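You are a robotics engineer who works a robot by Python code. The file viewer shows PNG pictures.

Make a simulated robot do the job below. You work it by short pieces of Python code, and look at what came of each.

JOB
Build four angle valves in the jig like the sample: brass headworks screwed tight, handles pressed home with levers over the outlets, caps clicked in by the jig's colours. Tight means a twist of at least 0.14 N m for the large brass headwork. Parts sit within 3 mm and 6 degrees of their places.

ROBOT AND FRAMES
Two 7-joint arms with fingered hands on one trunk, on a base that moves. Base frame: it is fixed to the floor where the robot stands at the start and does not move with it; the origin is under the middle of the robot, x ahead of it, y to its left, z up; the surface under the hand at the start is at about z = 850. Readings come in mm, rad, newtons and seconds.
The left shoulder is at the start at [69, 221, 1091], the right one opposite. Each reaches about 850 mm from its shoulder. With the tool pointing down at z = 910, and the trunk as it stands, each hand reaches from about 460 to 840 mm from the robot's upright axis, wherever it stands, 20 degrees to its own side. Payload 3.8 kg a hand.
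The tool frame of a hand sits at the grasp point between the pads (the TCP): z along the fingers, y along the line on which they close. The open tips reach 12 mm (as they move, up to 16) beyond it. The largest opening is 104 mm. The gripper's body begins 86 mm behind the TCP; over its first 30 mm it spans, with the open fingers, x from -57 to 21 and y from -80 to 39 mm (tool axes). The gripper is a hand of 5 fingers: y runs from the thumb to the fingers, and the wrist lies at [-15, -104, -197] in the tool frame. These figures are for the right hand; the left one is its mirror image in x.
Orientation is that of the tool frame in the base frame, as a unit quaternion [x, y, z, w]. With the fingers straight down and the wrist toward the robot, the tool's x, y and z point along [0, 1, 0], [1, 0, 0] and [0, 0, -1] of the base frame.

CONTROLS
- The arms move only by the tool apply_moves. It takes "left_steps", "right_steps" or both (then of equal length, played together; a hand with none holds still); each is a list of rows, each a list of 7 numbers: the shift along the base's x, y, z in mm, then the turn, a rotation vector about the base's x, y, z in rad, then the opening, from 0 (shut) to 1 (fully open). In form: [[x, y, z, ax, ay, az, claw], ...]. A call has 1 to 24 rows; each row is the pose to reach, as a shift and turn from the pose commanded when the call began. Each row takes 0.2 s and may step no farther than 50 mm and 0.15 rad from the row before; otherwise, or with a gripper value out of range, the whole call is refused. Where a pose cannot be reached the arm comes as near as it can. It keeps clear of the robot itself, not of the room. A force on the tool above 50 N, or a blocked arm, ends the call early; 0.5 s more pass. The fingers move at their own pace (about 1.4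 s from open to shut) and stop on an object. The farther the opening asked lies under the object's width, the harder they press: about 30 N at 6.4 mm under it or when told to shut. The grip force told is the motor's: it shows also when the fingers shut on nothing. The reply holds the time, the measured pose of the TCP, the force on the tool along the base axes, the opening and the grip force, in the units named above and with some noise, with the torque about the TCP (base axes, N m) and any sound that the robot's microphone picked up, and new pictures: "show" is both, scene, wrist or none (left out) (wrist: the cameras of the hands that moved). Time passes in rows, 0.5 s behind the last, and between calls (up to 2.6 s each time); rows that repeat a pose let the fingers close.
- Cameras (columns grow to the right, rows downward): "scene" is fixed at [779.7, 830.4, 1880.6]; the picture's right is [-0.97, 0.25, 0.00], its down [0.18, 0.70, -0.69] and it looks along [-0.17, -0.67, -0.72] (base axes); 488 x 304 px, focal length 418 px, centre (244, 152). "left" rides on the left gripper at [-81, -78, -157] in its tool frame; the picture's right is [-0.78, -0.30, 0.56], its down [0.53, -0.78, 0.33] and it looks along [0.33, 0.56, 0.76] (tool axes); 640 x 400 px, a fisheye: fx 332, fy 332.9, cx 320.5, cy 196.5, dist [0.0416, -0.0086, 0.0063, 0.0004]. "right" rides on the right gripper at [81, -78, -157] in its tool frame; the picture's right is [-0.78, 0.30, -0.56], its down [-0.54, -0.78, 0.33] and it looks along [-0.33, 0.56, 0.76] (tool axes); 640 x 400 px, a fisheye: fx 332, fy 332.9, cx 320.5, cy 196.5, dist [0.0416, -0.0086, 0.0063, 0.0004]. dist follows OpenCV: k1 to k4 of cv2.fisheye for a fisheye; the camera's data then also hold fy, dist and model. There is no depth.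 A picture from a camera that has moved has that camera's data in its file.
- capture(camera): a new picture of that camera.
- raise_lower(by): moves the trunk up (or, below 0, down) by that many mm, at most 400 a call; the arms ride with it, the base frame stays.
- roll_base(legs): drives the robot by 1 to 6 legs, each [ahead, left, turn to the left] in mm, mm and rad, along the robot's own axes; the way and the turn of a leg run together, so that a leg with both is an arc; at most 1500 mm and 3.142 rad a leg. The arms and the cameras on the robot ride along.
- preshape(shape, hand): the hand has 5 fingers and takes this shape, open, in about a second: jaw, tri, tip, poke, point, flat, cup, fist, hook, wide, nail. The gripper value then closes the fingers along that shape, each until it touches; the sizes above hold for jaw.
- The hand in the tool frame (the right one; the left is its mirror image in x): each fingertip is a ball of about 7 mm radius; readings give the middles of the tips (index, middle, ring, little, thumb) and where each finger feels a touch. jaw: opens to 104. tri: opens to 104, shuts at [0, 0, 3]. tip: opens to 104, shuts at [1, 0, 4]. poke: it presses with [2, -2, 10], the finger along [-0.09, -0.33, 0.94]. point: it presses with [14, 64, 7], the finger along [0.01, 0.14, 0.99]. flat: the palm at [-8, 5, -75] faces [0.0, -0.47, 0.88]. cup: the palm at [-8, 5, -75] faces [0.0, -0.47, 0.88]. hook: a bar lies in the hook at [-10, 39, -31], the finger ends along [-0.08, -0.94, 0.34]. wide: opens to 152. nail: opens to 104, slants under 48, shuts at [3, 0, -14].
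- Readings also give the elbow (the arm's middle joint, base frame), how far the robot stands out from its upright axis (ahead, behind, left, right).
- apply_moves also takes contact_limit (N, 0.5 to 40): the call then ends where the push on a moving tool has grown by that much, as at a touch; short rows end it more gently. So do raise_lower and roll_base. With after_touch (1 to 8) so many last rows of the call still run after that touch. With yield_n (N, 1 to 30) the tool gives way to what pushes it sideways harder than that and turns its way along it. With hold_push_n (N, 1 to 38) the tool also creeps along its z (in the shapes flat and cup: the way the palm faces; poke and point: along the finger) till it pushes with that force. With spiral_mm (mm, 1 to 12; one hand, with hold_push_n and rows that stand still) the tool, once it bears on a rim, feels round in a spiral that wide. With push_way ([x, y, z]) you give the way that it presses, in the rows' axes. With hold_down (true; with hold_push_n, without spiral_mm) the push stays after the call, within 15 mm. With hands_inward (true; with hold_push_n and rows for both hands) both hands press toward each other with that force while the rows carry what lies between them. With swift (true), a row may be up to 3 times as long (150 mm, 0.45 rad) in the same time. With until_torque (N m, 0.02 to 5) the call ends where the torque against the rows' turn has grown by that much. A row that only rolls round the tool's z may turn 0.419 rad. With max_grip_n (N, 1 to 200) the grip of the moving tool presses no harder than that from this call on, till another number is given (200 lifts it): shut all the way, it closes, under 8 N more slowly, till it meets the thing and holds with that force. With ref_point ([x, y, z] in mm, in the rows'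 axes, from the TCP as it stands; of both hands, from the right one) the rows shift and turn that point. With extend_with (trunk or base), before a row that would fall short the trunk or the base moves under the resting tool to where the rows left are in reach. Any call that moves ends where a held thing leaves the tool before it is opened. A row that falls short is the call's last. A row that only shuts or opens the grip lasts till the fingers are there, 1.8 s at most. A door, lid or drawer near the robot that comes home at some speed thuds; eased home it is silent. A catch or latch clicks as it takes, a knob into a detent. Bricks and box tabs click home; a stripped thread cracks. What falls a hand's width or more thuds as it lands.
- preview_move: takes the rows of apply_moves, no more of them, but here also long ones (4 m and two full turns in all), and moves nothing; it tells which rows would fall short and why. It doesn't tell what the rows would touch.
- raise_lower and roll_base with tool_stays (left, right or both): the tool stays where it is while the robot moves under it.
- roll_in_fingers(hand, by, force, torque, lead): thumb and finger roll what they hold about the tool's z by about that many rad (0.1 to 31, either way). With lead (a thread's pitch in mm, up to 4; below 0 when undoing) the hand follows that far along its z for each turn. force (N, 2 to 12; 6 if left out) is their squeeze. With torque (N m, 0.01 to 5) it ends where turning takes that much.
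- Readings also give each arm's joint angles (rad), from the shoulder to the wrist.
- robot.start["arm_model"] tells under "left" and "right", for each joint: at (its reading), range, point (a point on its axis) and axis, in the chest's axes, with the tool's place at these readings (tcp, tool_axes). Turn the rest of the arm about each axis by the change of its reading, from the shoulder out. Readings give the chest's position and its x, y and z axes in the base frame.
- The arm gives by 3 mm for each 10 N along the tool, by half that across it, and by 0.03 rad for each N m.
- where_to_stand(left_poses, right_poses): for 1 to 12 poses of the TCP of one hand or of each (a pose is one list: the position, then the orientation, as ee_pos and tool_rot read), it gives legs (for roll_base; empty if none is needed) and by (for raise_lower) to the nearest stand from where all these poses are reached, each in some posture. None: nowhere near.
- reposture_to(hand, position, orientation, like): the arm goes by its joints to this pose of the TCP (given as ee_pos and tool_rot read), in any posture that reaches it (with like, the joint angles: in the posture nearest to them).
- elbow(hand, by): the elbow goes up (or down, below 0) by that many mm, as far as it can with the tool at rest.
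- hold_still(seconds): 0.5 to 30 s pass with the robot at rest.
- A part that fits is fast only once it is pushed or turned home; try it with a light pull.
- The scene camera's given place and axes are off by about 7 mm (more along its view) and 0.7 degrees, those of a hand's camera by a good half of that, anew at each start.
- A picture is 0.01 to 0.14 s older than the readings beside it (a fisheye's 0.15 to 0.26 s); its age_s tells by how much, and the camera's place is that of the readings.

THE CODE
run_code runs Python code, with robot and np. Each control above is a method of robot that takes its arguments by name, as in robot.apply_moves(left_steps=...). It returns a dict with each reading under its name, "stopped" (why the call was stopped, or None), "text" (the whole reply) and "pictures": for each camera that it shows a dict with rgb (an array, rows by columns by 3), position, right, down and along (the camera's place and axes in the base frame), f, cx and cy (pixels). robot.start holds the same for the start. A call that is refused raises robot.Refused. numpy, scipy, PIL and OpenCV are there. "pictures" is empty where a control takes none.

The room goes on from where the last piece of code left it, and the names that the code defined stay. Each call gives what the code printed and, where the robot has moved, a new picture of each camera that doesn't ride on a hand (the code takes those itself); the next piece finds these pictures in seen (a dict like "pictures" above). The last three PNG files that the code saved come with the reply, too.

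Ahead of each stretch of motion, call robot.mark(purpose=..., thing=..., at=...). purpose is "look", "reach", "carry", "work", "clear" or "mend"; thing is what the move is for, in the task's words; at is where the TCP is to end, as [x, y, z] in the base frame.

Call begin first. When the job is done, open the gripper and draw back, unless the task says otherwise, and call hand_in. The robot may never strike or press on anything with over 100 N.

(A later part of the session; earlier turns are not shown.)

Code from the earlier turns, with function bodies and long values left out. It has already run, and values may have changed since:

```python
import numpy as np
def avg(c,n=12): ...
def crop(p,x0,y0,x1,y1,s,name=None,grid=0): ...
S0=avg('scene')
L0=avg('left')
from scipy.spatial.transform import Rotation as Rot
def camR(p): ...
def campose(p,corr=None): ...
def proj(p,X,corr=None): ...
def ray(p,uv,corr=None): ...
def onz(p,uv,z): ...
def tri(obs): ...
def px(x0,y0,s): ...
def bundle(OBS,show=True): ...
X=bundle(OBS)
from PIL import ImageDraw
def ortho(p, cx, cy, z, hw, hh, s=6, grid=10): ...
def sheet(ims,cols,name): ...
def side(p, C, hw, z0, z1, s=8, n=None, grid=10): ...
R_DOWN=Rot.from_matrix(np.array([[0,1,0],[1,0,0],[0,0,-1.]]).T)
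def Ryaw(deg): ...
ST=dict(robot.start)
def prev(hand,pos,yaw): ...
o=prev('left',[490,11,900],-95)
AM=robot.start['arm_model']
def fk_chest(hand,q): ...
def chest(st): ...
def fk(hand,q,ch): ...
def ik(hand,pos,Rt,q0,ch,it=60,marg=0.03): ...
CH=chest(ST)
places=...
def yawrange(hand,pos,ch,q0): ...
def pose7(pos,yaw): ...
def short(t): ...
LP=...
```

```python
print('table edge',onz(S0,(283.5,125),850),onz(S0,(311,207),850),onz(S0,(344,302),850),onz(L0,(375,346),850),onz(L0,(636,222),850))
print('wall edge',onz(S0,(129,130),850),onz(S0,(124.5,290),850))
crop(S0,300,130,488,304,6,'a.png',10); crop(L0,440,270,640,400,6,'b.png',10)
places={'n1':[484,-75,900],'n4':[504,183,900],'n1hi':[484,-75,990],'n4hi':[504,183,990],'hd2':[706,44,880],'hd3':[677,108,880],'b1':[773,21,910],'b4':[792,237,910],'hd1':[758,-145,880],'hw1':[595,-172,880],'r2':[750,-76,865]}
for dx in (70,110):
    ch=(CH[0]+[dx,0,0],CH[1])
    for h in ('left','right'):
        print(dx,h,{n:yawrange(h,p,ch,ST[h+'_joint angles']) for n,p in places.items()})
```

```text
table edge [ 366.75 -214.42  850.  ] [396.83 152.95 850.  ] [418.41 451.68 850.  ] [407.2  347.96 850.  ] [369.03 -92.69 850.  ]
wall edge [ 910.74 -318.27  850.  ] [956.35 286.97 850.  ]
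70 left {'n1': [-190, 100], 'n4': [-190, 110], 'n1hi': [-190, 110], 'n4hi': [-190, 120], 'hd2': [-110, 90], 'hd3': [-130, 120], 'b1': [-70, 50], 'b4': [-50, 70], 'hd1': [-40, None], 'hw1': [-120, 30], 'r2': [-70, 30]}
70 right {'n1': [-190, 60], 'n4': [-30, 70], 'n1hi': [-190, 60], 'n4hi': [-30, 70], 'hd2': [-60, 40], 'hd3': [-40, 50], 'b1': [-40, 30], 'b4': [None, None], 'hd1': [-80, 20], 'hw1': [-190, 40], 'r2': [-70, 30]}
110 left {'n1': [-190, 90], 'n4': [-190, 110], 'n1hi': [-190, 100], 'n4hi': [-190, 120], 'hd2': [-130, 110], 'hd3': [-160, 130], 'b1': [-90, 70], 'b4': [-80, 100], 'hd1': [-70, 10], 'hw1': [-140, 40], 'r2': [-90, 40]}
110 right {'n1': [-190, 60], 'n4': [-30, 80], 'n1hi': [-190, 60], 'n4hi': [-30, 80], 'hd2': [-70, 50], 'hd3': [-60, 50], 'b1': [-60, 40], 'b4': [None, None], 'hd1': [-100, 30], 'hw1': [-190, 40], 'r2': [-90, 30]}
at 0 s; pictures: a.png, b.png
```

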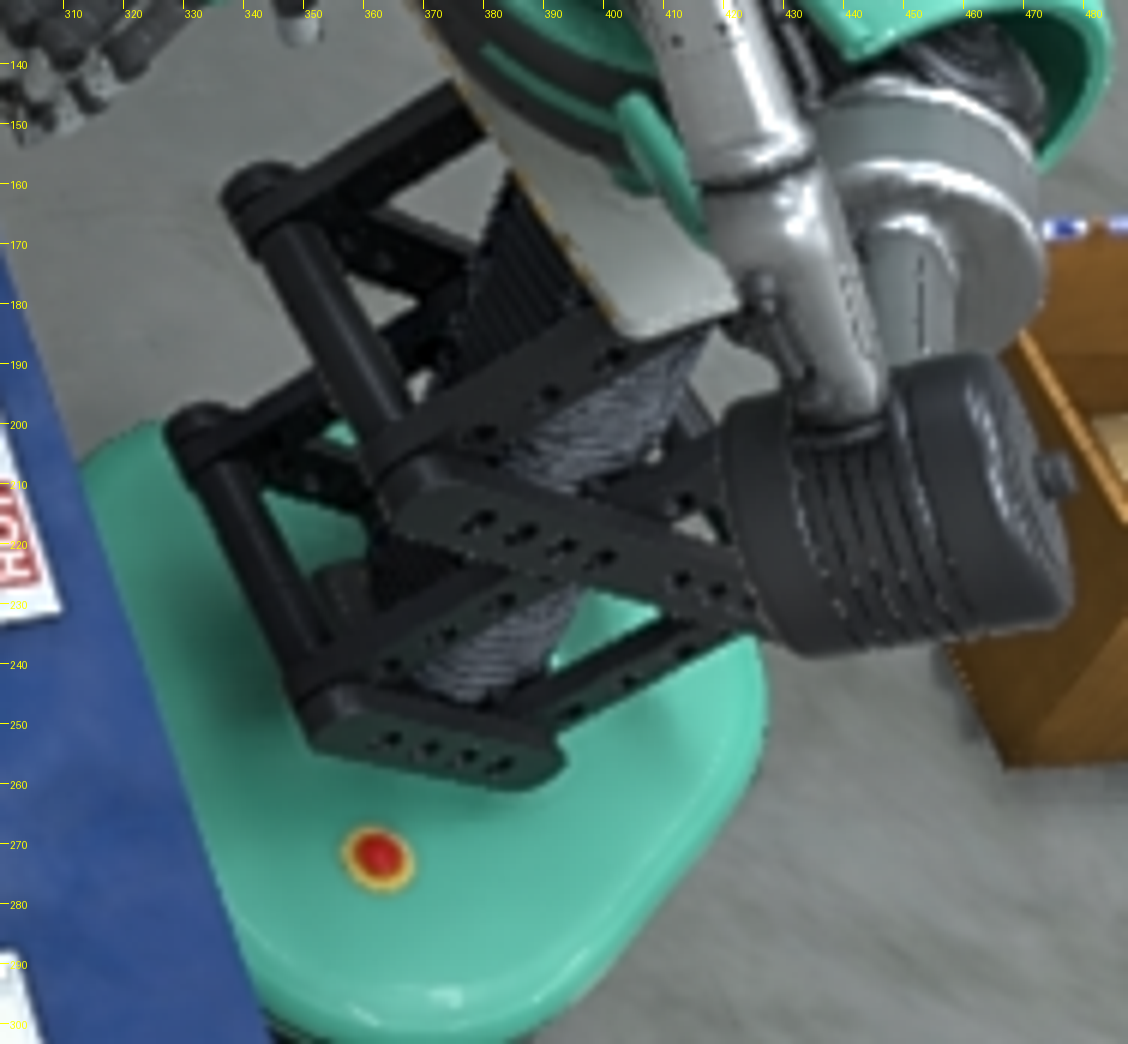

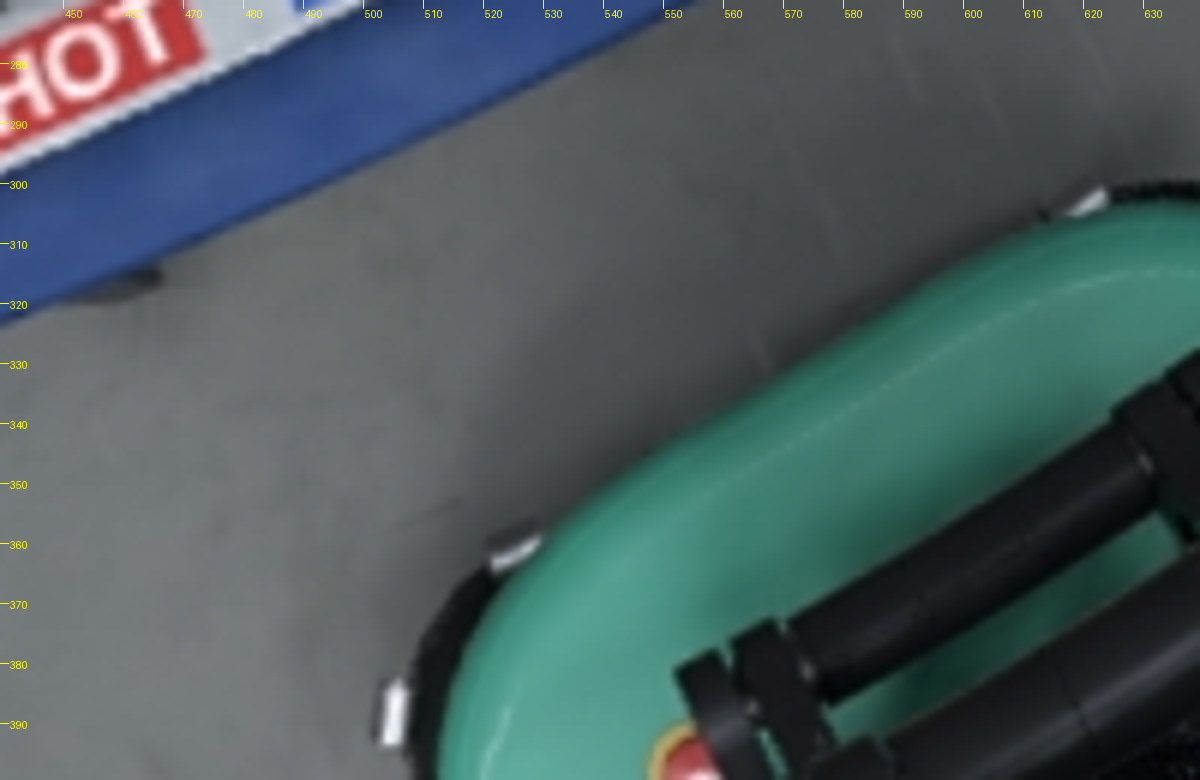

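```python
print('base front',onz(L0,(570,329),150),onz(L0,(570,329),50),'scissor',tri([(L0,(560,382)),(S0,(351,248))]),'leg',onz(L0,(464,315),0))
def prevpath(hand,wps,dx=0):
    p0=np.array(ST[hand+'_ee_pos']); r0=Rot.from_quat(ST[hand+'_tool_rot']); y0=np.degrees((r0*R_DOWN.inv()).as_rotvec()[2])
    rows=[list(np.array(p,float)-[dx,0,0]-p0)+[0,0,np.radians(y-y0),1] for p,y in wps]
    return short(robot.preview_move(**{hand+'_steps':rows})['text'])
for dx in (80,100):
  print(dx)
  print(prevpath('left',[([711,222,960],-45),([711,222,865],-45),([711,222,940],-45),([504,183,940],-60),([504,183,875],-60),([676,-20,940],-60),([676,-20,865],-60),([497,97,930],-60),([497,97,875],-60),([750,-76,930],-60),([750,-76,865],-60),([491,11,930],-60),([491,11,875],-60),([655,-98,865],-60),([484,-75,930],-60),([484,-75,875],-60)],dx))
  print(prevpath('left',[([773,21,980],-5),([773,21,910],-5),([773,21,980],-5),([484,-75,980],-95),([484,-75,910],-95),([792,237,980],-5),([792,237,910],-5),([504,183,980],-95),([504,183,910],-95),([504,183,1020],-95),([706,44,880],-96),([677,108,880],90),([497,97,1000],0),([497,97,1000],-95)],dx))
  print(prevpath('left',[([595,-172,950],-45),([595,-172,878],-45),([484,-75,980],-45),([484,-75,925],-45),([484,-75,925],-95),([484,-75,925],0),([504,183,925],0),([504,183,925],-95),([758,-145,880],-8)],dx))
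  print(prevpath('right',[([595,-172,950],0),([595,-172,878],0),([484,-75,980],0),([484,-75,925],0),([484,-75,925],-60),([758,-145,880],-8),([484,-75,1000],-95),([484,-75,950],-95),([687,-168,865],0),([491,11,970],0)],dx))
```

```text
base front [237.67  -0.6  150.  ] [229.14 -10.76  50.  ] scissor [158.13 107.37 441.82] leg [471.71 319.05   0.  ]
80
every row is in reach
every row is in reach
every row is in reach
every row is in reach
100
every row is in reach
every row is in reach
left hand would fall short: row 7, 8 (row 7: joint 4 at its end (1 is at the shoulder); short by 82.0 mm and 0.0 rad; another posture of the arm reaches the last pose; with extend_with the robot looks for a place from which the rows are in reach)
every row is in reach
at 0 s; pictures: scene
```

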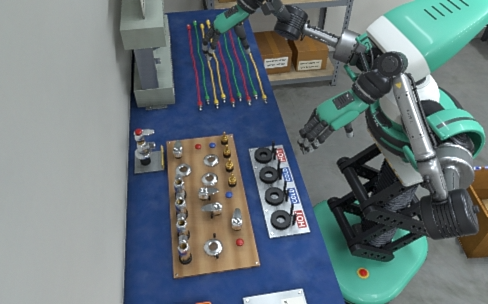

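```python
LOG=[]
def upd(r):
    global ST
    for k,v in r.items():
        if k not in('pictures',): ST[k]=v
    return r
def yaw_of(R): return np.degrees((R*R_DOWN.inv()).as_rotvec()[2])
def rep(r,h='left'):
    R=Rot.from_quat(r[h+'_tool_rot']); z=R.as_matrix()[:,2]; y=R.as_matrix()[:,1]
    print('t',r['time'],'stop',r['stopped'],'| pos',r[h+'_ee_pos'],'yaw %.1f'%np.degrees(np.arctan2(y[1],y[0])),'tilt',np.degrees(z[:2]),'F',r[h+'_ft_force'],'T',r[h+'_wrist_torque'],'w',r[h+'_grip_width'],'gf',r[h+'_grasp_force'])
    known=set(robot.start['text'].split(':')[0] for _ in [0])|set(robot.start.keys())
    for k,v in r.items():
        if k not in known and k!='pictures': print('   ',k,':',v)
    keys=[k for k in r if k!='text']
    for ln in r['text'].split('\n'):
        if ln.split(':')[0] not in keys: print('   >',ln)
robot.mark(purpose='reach',thing='valve parts on the board',at=[502,208,1202])
r=upd(robot.roll_base(legs=[[80,0,0]])); rep(r); print(r['text'])
def snap(c,n=8):
    p=avg(c,n); p['cam']=c; return p
L1=snap('left'); R1=snap('right')
crop(L1,0,0,640,400,2,'a.png'); crop(R1,0,0,640,400,2,'b.png')
```

```text
t 1.5 stop None | pos [500.0, 207.3, 1202.6] yaw -0.0 tilt [0.08 0.08] F [-0.6, 0.6, 0.6] T [0.0, -0.02, 0.07] w 103.8 gf 0.0
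time: 1.5
left_ee_pos: [500.0, 207.3, 1202.6]
left_tool_rot: [0.707, 0.707, 0.001, 0.0]
left_ft_force: [-0.6, 0.6, 0.6]
left_wrist_torque: [0.0, -0.02, 0.07]
left_grip_width: 103.8
left_grasp_force: 0.0
left_shape: jaw
left_fingertips: [[-6.3, 57.6, 3.6], [11.0, 58.8, 4.1], [28.0, 59.0, 0.7], [43.3, 56.6, -18.4], [0.1, -58.9, 1.8]]
left_joint angles: [2.103, 0.948, -0.906, 1.958, 1.543, -2.011, 0.941]
left_elbow: [323.0, 444.4, 1170.6]
right_ee_pos: [642.2, -191.1, 1199.9]
right_tool_rot: [0.707, 0.708, 0.0, 0.0]
right_ft_force: [0.7, 0.0, -0.4]
right_wrist_torque: [0.0, -0.03, -0.01]
right_grip_width: 103.5
right_grasp_force: 0.2
right_shape: jaw
right_fingertips: [[6.2, 57.4, 3.3], [-11.4, 59.7, 3.8], [-28.1, 58.8, 0.5], [-43.4, 57.0, -18.5], [-0.1, -60.0, 1.9]]
right_joint angles: [1.981, 0.644, -0.904, 1.494, -1.97, 1.906, -2.478]
right_elbow: [386.0, -381.8, 1158.0]
trunk travel left (down, up): [-175.0, 281.0]
robot x, y, heading: [81.4, 0.7, 0.002]
stands out: [638.0, 361.0, 523.0, 458.0]
chest position: [106.9, 1.0, 1099.8]
chest axes: [[0.979, 0.0, -0.2041], [0.0, 1.0, 0.0], [0.2041, 0.0, 0.979]]
at 2 s; pictures: scene, a.png, b.png
```

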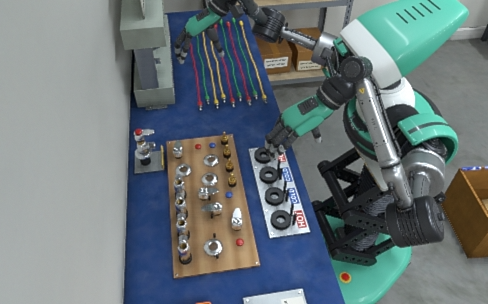

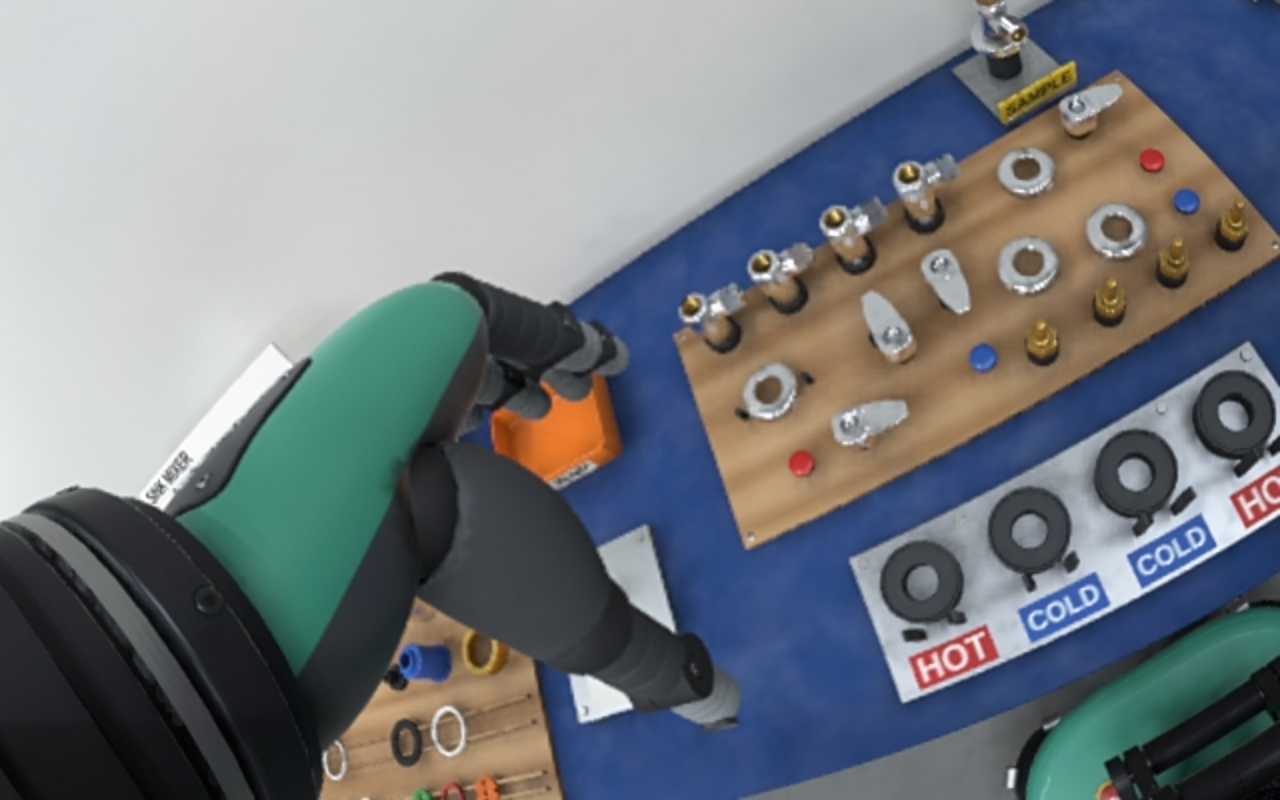

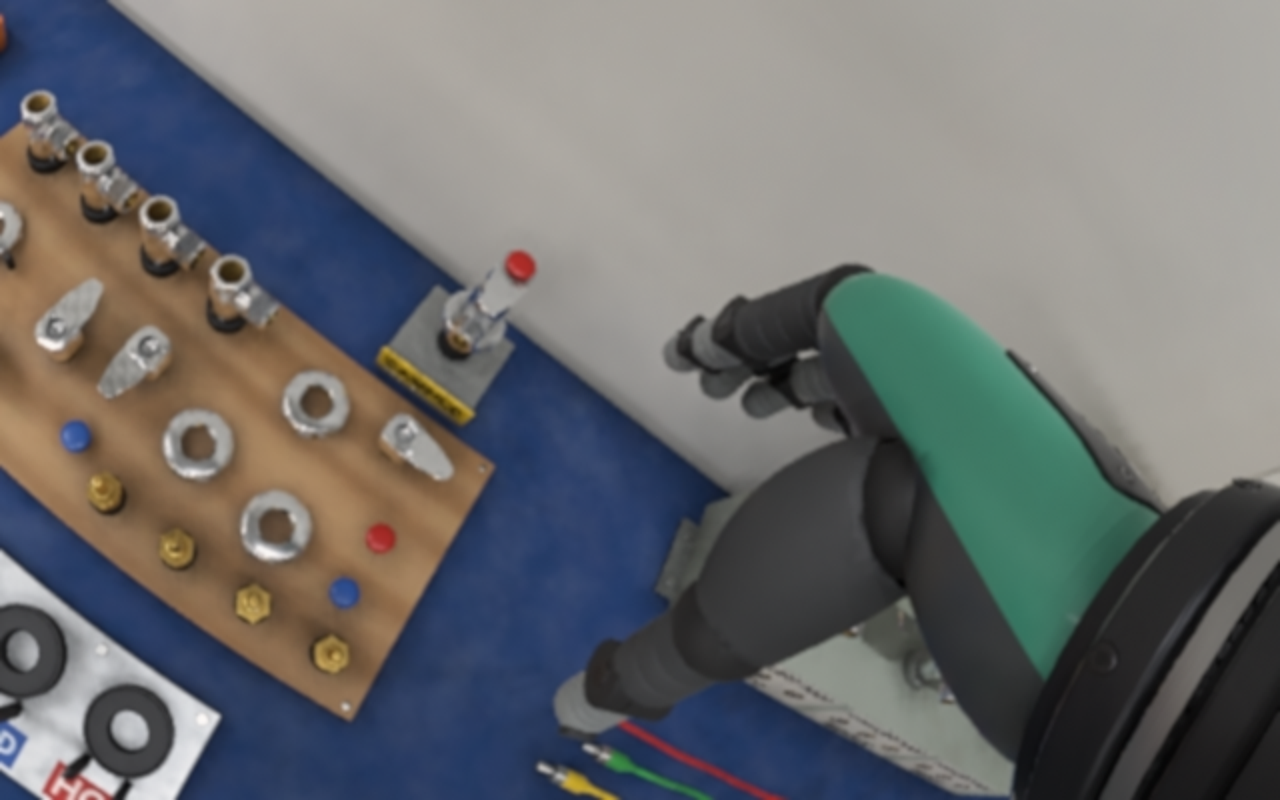

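```python
CMD={h:[np.array(ST[h+'_ee_pos'],float),Rot.from_quat(ST[h+'_tool_rot']),1.0] for h in('left','right')}
CMD['left'][1]=Ryaw(0); CMD['right'][1]=Ryaw(0)
def make_rows(h,wps,v=220,w=0.6,blend=25,acc=350):
    # wps: list of (pos, yaw or Rot, grip); smooth corners; returns absolute samples
    p0,r0,g0=CMD[h]
    P=[p0]; RV=[np.zeros(3)]; G=[g0]; yprev=CMDY[h]; 
    for p,y,g in wps:
        P.append(np.array(p,float)); G.append(G[-1] if g is None else g)
        if y is None: RV.append(RV[-1])
        elif isinstance(y,Rot): RV.append((y*r0.inv()).as_rotvec())
        else:
            rv=(Ryaw(y)*r0.inv()).as_rotvec()
            if abs(y-CMDY[h])>170: rv=np.array([0,0,np.radians(y-CMDY[h])])
            RV.append(rv)
    K=np.c_[np.array(P),np.array(RV),np.array(G)]
    seg=[max(np.linalg.norm(K[i+1,:3]-K[i,:3]),np.linalg.norm(K[i+1,3:6]-K[i,3:6])/w*v,abs(K[i+1,6]-K[i,6])*1.0*v,1e-6) for i in range(len(K)-1)]
    S=np.r_[0,np.cumsum(seg)]; n=max(int(S[-1]*2),20); ss=np.linspace(0,S[-1],n+1)
    D=np.stack([np.interp(ss,S,K[:,j]) for j in range(7)],1)
    if blend and len(K)>2:
        k=int(blend/(ss[1]-ss[0])); k=min(k,n-1)
        if k>0:
            pad=np.r_[2*D[0]-D[k:0:-1],D,2*D[-1]-D[-2:-k-2:-1]]
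            D=np.stack([np.convolve(pad[:,j],np.ones(2*k+1)/(2*k+1),'valid') for j in range(7)],1)
    L=S[-1]; vp=min(v,np.sqrt(L*acc)); ta=vp/acc; T=L/vp+ta; N=max(int(np.ceil(T/0.2)),1)
    tt=np.arange(1,N+1)/N*T
    sv=np.where(tt<ta,0.5*acc*tt**2,np.where(tt>T-ta,L-0.5*acc*(T-tt)**2,0.5*acc*ta**2+vp*(tt-ta)))
    A=np.stack([np.interp(sv,ss,D[:,j]) for j in range(7)],1); A[-1]=K[-1]; A[:,6]=A[:,6].clip(0,1)
    return [(a[:3],Rot.from_rotvec(a[3:6])*r0,a[6]) for a in A]
CMDY={'left':0.,'right':0.}
def yawR(R):
    y=R.as_matrix()[:,1]; return np.degrees(np.arctan2(y[1],y[0]))
def rel(h,A):
    p0,r0,_=CMD[h]
    return [[float(x) for x in list(p-p0)+list((R*r0.inv()).as_rotvec())+[g]] for p,R,g in A]
def play(h,A,resync=False,**kw):
    r=None
    for i in range(0,len(A),24):
        B=A[i:i+24]
        r=upd(robot.apply_moves(**{h+'_steps':rel(h,B)},**kw)); LOG.append(r['text'])
        if r['stopped'] or resync or 'hold_push_n' in kw or 'yield_n' in kw:
            CMD[h]=[np.array(r[h+'_ee_pos'],float),B[-1][1] if not kw.get('until_torque') and 'yield_n' not in kw else Rot.from_quat(r[h+'_tool_rot']),B[-1][2]]
        else: CMD[h]=[B[-1][0].copy(),B[-1][1],B[-1][2]]
        CMDY[h]=yawR(CMD[h][1])
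        if r['stopped']: break
    rep(r,h); return r
def go(wps,h='left',v=220,blend=25,check=True,hold=0,**kw):
    A=make_rows(h,wps,v=v,blend=blend); A+= [A[-1]]*hold
    if check:
        idx=np.unique(np.linspace(0,len(A)-1,min(24,len(A))).round().astype(int))
        t=robot.preview_move(**{h+'_steps':rel(h,[A[i] for i in idx])})['text']
        if not t.startswith('every row'): print('PREVIEW',t[:500]); raise RuntimeError('not in reach')
    return play(h,A,**kw)
def shot(c='left',n=6):
    p=snap(c,n); p['tcp']=np.array(ST[c+'_ee_pos']) if c!='scene' else None
    if c!='scene': p['Rt']=Rot.from_quat(ST[c+'_tool_rot']); p['tips']=np.array(ST[c+'_fingertips'])
    return p
robot.mark(purpose='reach',thing='rosette for the left valve',at=[711,222,930])
r=upd(robot.preshape(shape='tri',hand='left')); print(r['left_fingertips'],r['left_grip_width'])
r=go([([711,222,935],-25,0.66)])
print(r['left_fingertips'])
L2=shot(); crop(L2,0,0,640,400,2,'a.png')
```

```text
[[-8.5, 57.8, 3.0], [9.5, 58.8, 3.9], [25.1, -7.8, -49.6], [36.8, -8.2, -56.4], [0.1, -58.9, 1.8]] 101.9
t 5.2 stop None | pos [712.3, 221.0, 934.6] yaw -24.9 tilt [-0.16  0.03] F [0.5, 0.8, -0.7] T [0.0, 0.02, -0.02] w 69.5 gf 0.1
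    left joints allow a turn about the tool's z of : [1.396, -2.618]
[[-7.8, 42.8, 4.5], [8.9, 42.1, 4.0], [25.5, -7.7, -55.0], [35.8, -8.0, -61.9], [-0.2, -42.0, 3.3]]
at 5 s; pictures: scene, a.png
```

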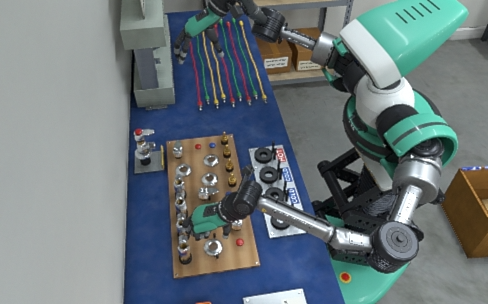

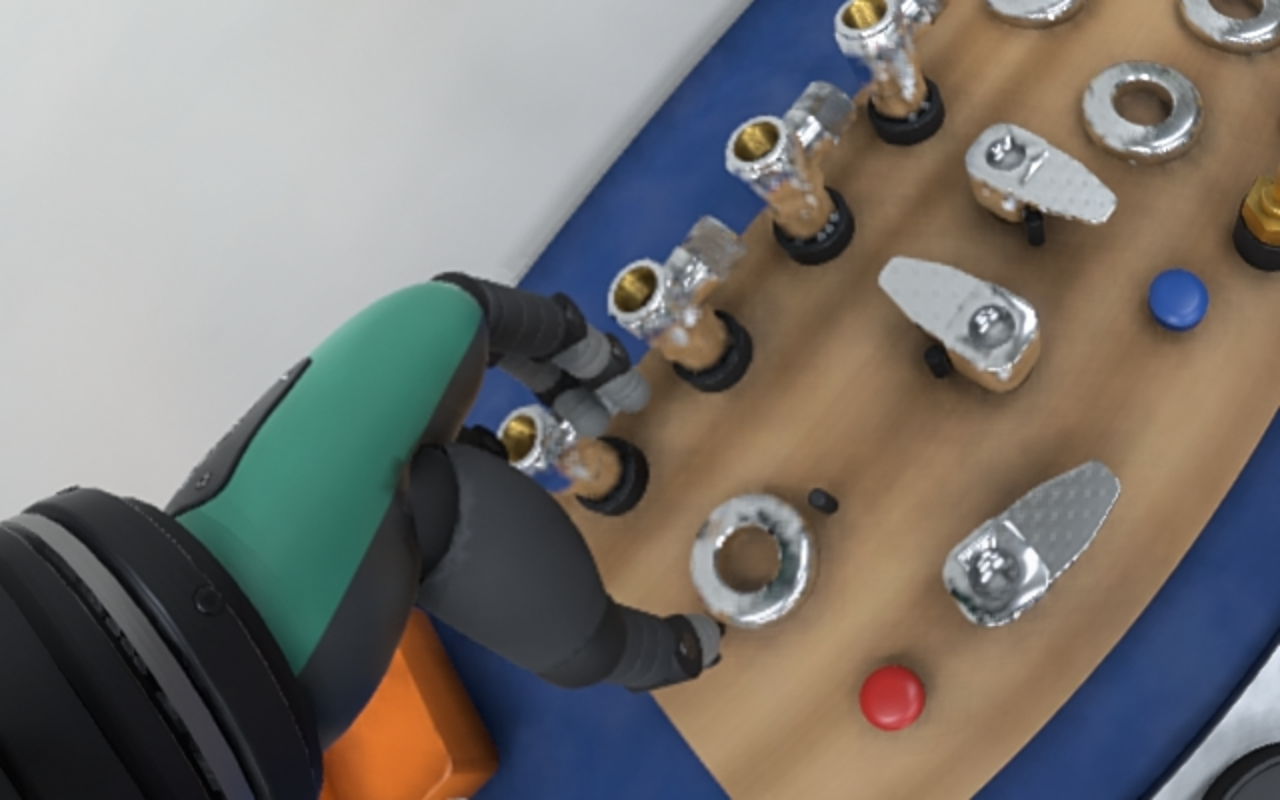

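```python
def overlay(p,x0,y0,x1,y1,s,pts=None,circ=None,name=None,grid=20):
    im=crop(p,x0,y0,x1,y1,s,None,grid); d=ImageDraw.Draw(im)
    f=lambda uv:((uv[0]-x0+0.5)*s,(uv[1]-y0+0.5)*s)
    for n,Xp in (pts or {}).items():
        u,v=f(proj(p,Xp)); d.line([(u-4,v),(u+4,v)],fill=(0,255,0)); d.line([(u,v-4),(u,v+4)],fill=(0,255,0))
    for C,rad in (circ or []):
        a=np.linspace(0,2*np.pi,49); Pp=np.array(C)+rad*np.c_[np.cos(a),np.sin(a),0*a]
        for uv in proj(p,Pp):
            u,v=f(uv); d.ellipse([u-1,v-1,u+1,v+1],fill=(255,0,255))
    if name: im.save(name)
    return im
def tipsw(p): return p['tcp']+p['Rt'].apply(p['tips'])
pts=dict(X); pts.update({'t%d'%i:t for i,t in enumerate(tipsw(L2))})
overlay(L2,230,150,470,380,6,pts,name='a.png')
overlay(L2,400,0,640,330,5,pts,name='b.png')
```

```text
at 5 s; pictures: a.png, b.png
```

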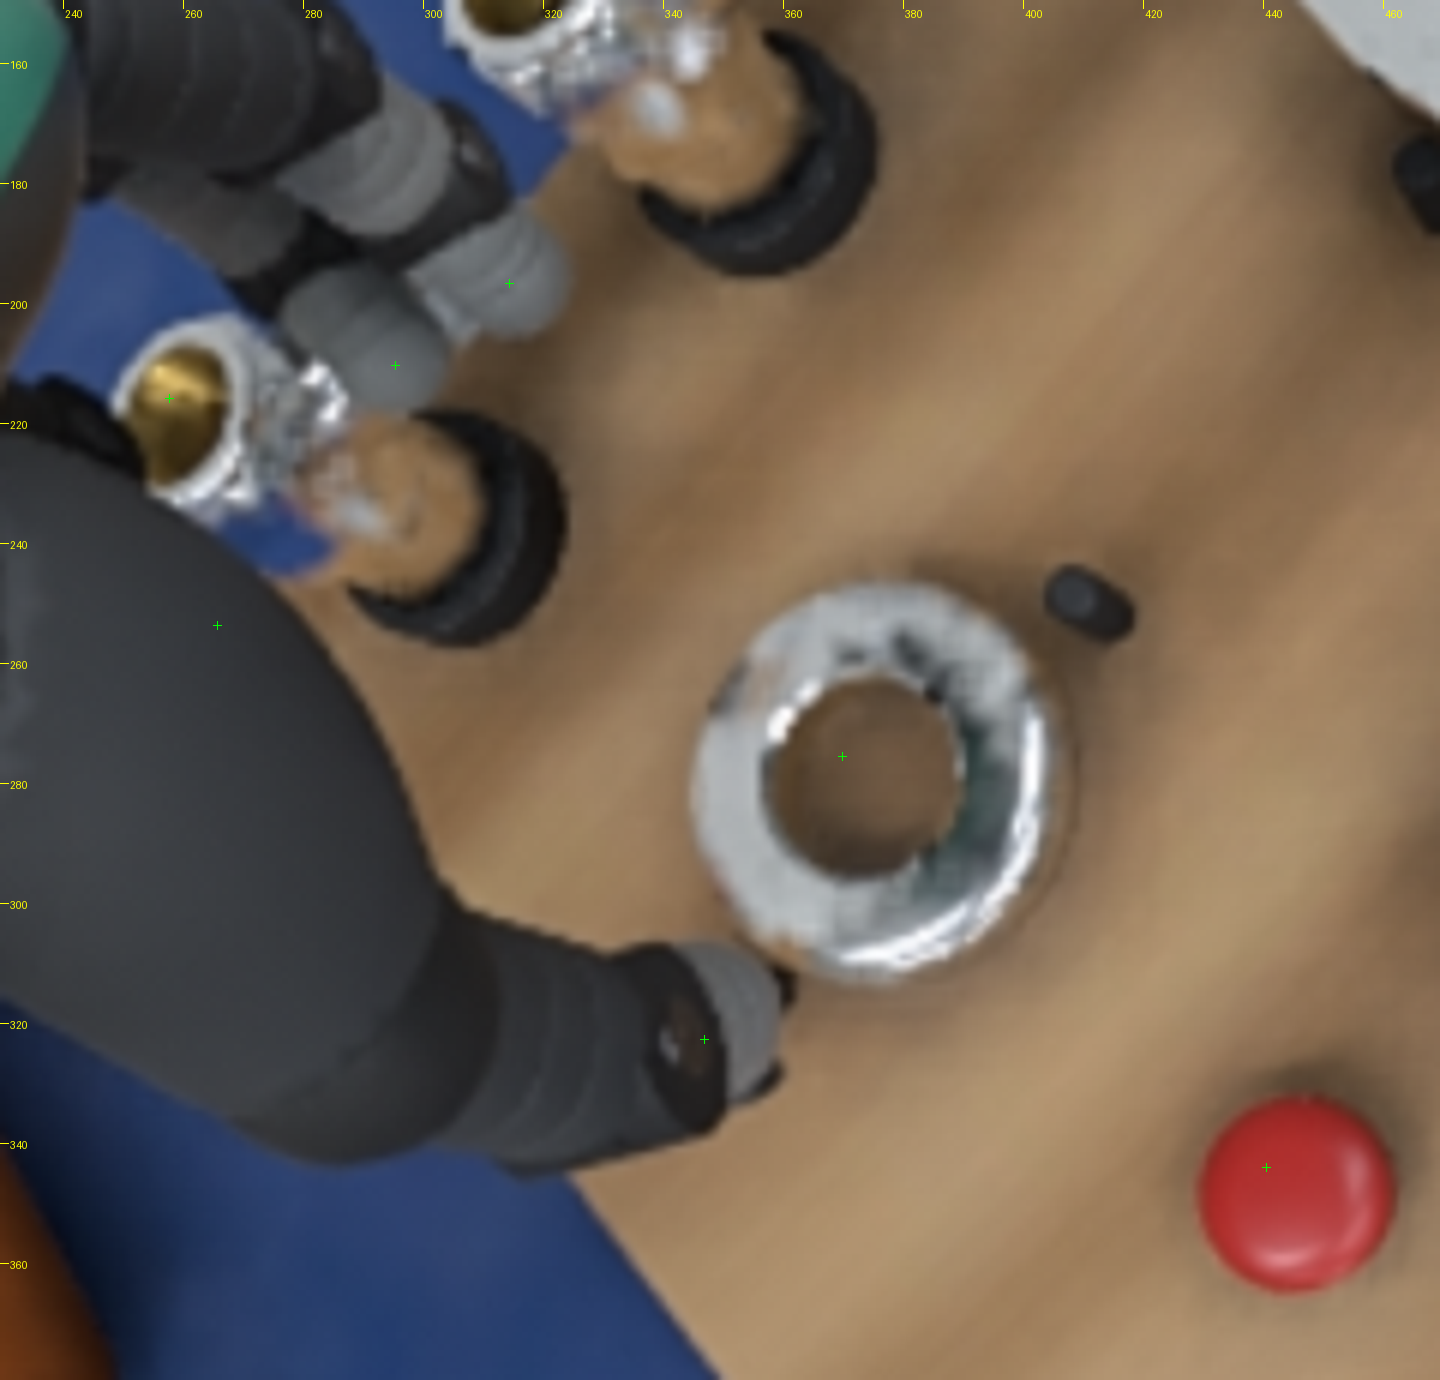

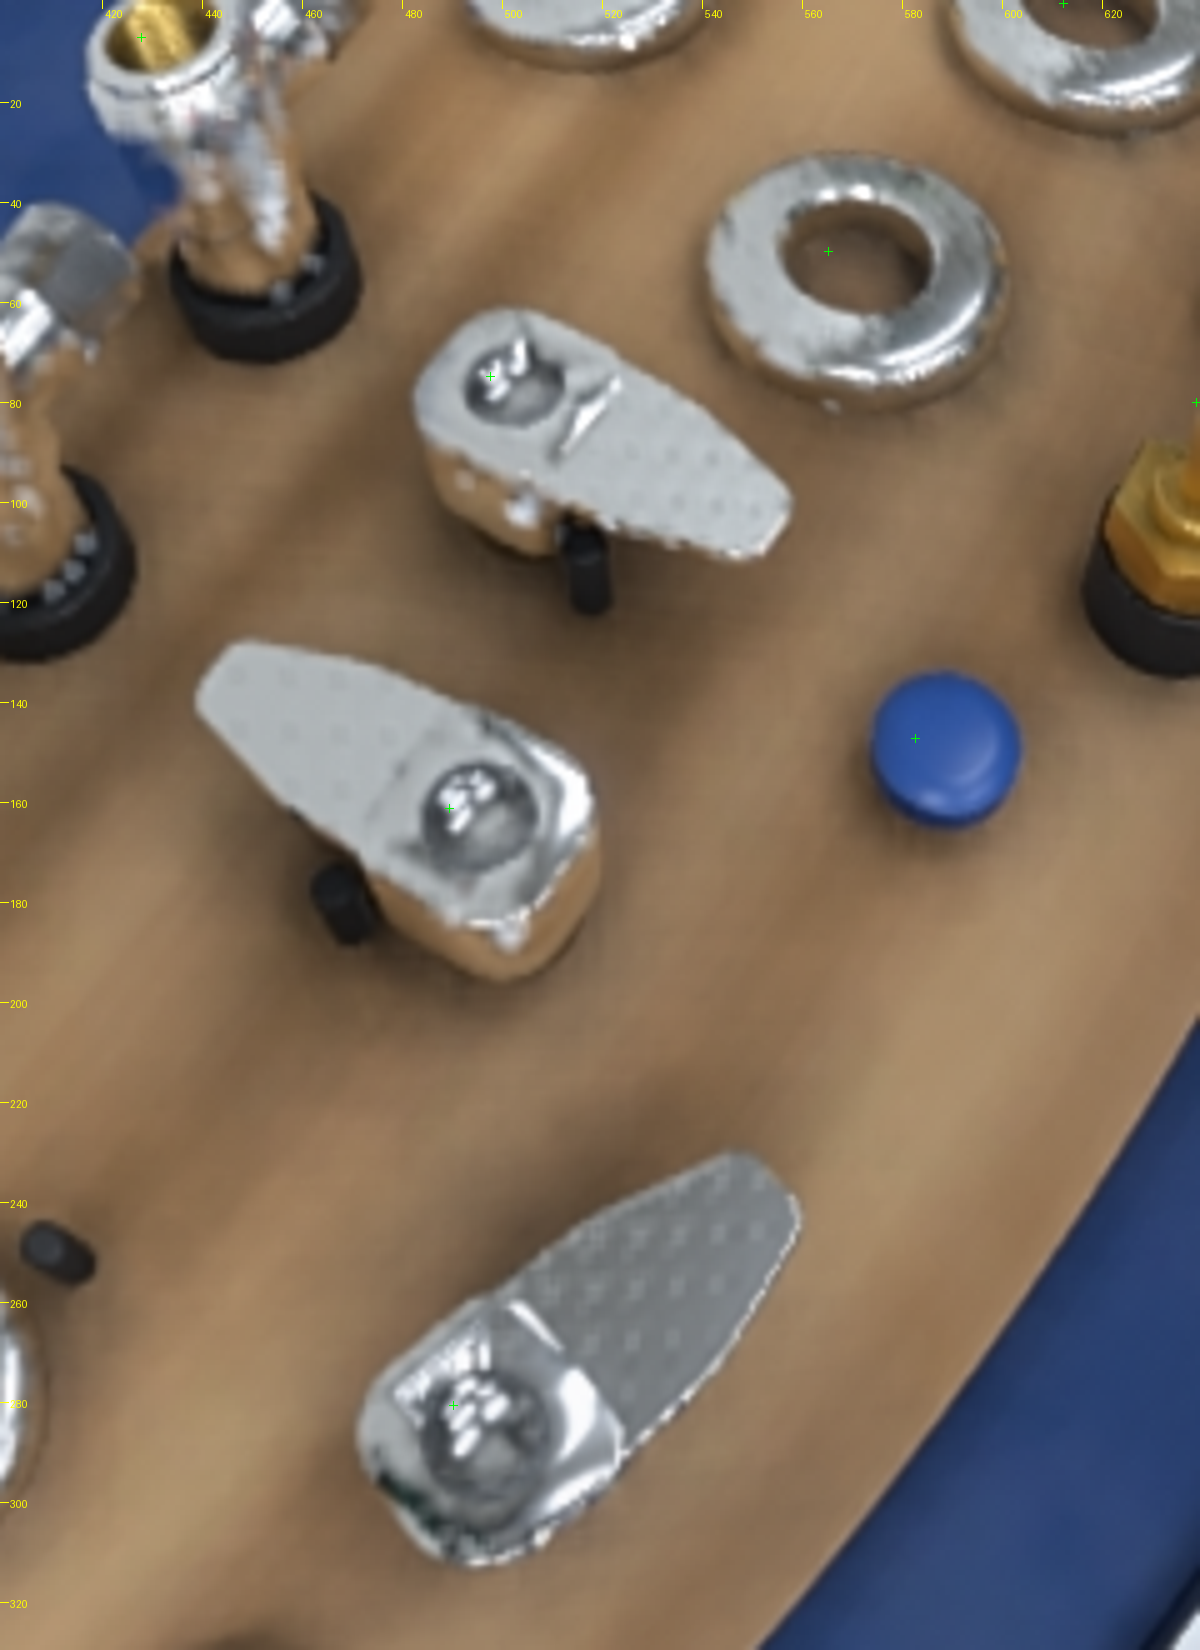

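```python
overlay(L1,330,0,640,280,5,X,name='a.png')
overlay(R1,0,30,280,400,4,X,name='b.png')
overlay(L2,290,0,490,200,6,X,name='c.png')
for i in range(3):
    p=robot.capture(camera='left')['pictures']['left']; print(p['position'],p['along']*100,p['right']*100)
```

```text
[ 608.3  178.9 1092.2] [ 64.35   7.12 -76.21] [-59.64 -57.74 -55.76]
[ 608.3  178.9 1092.2] [ 64.35   7.12 -76.21] [-59.64 -57.74 -55.76]
[ 608.3  178.9 1092.2] [ 64.35   7.12 -76.21] [-59.64 -57.74 -55.76]
at 5 s; pictures: a.png, b.png, c.png
```

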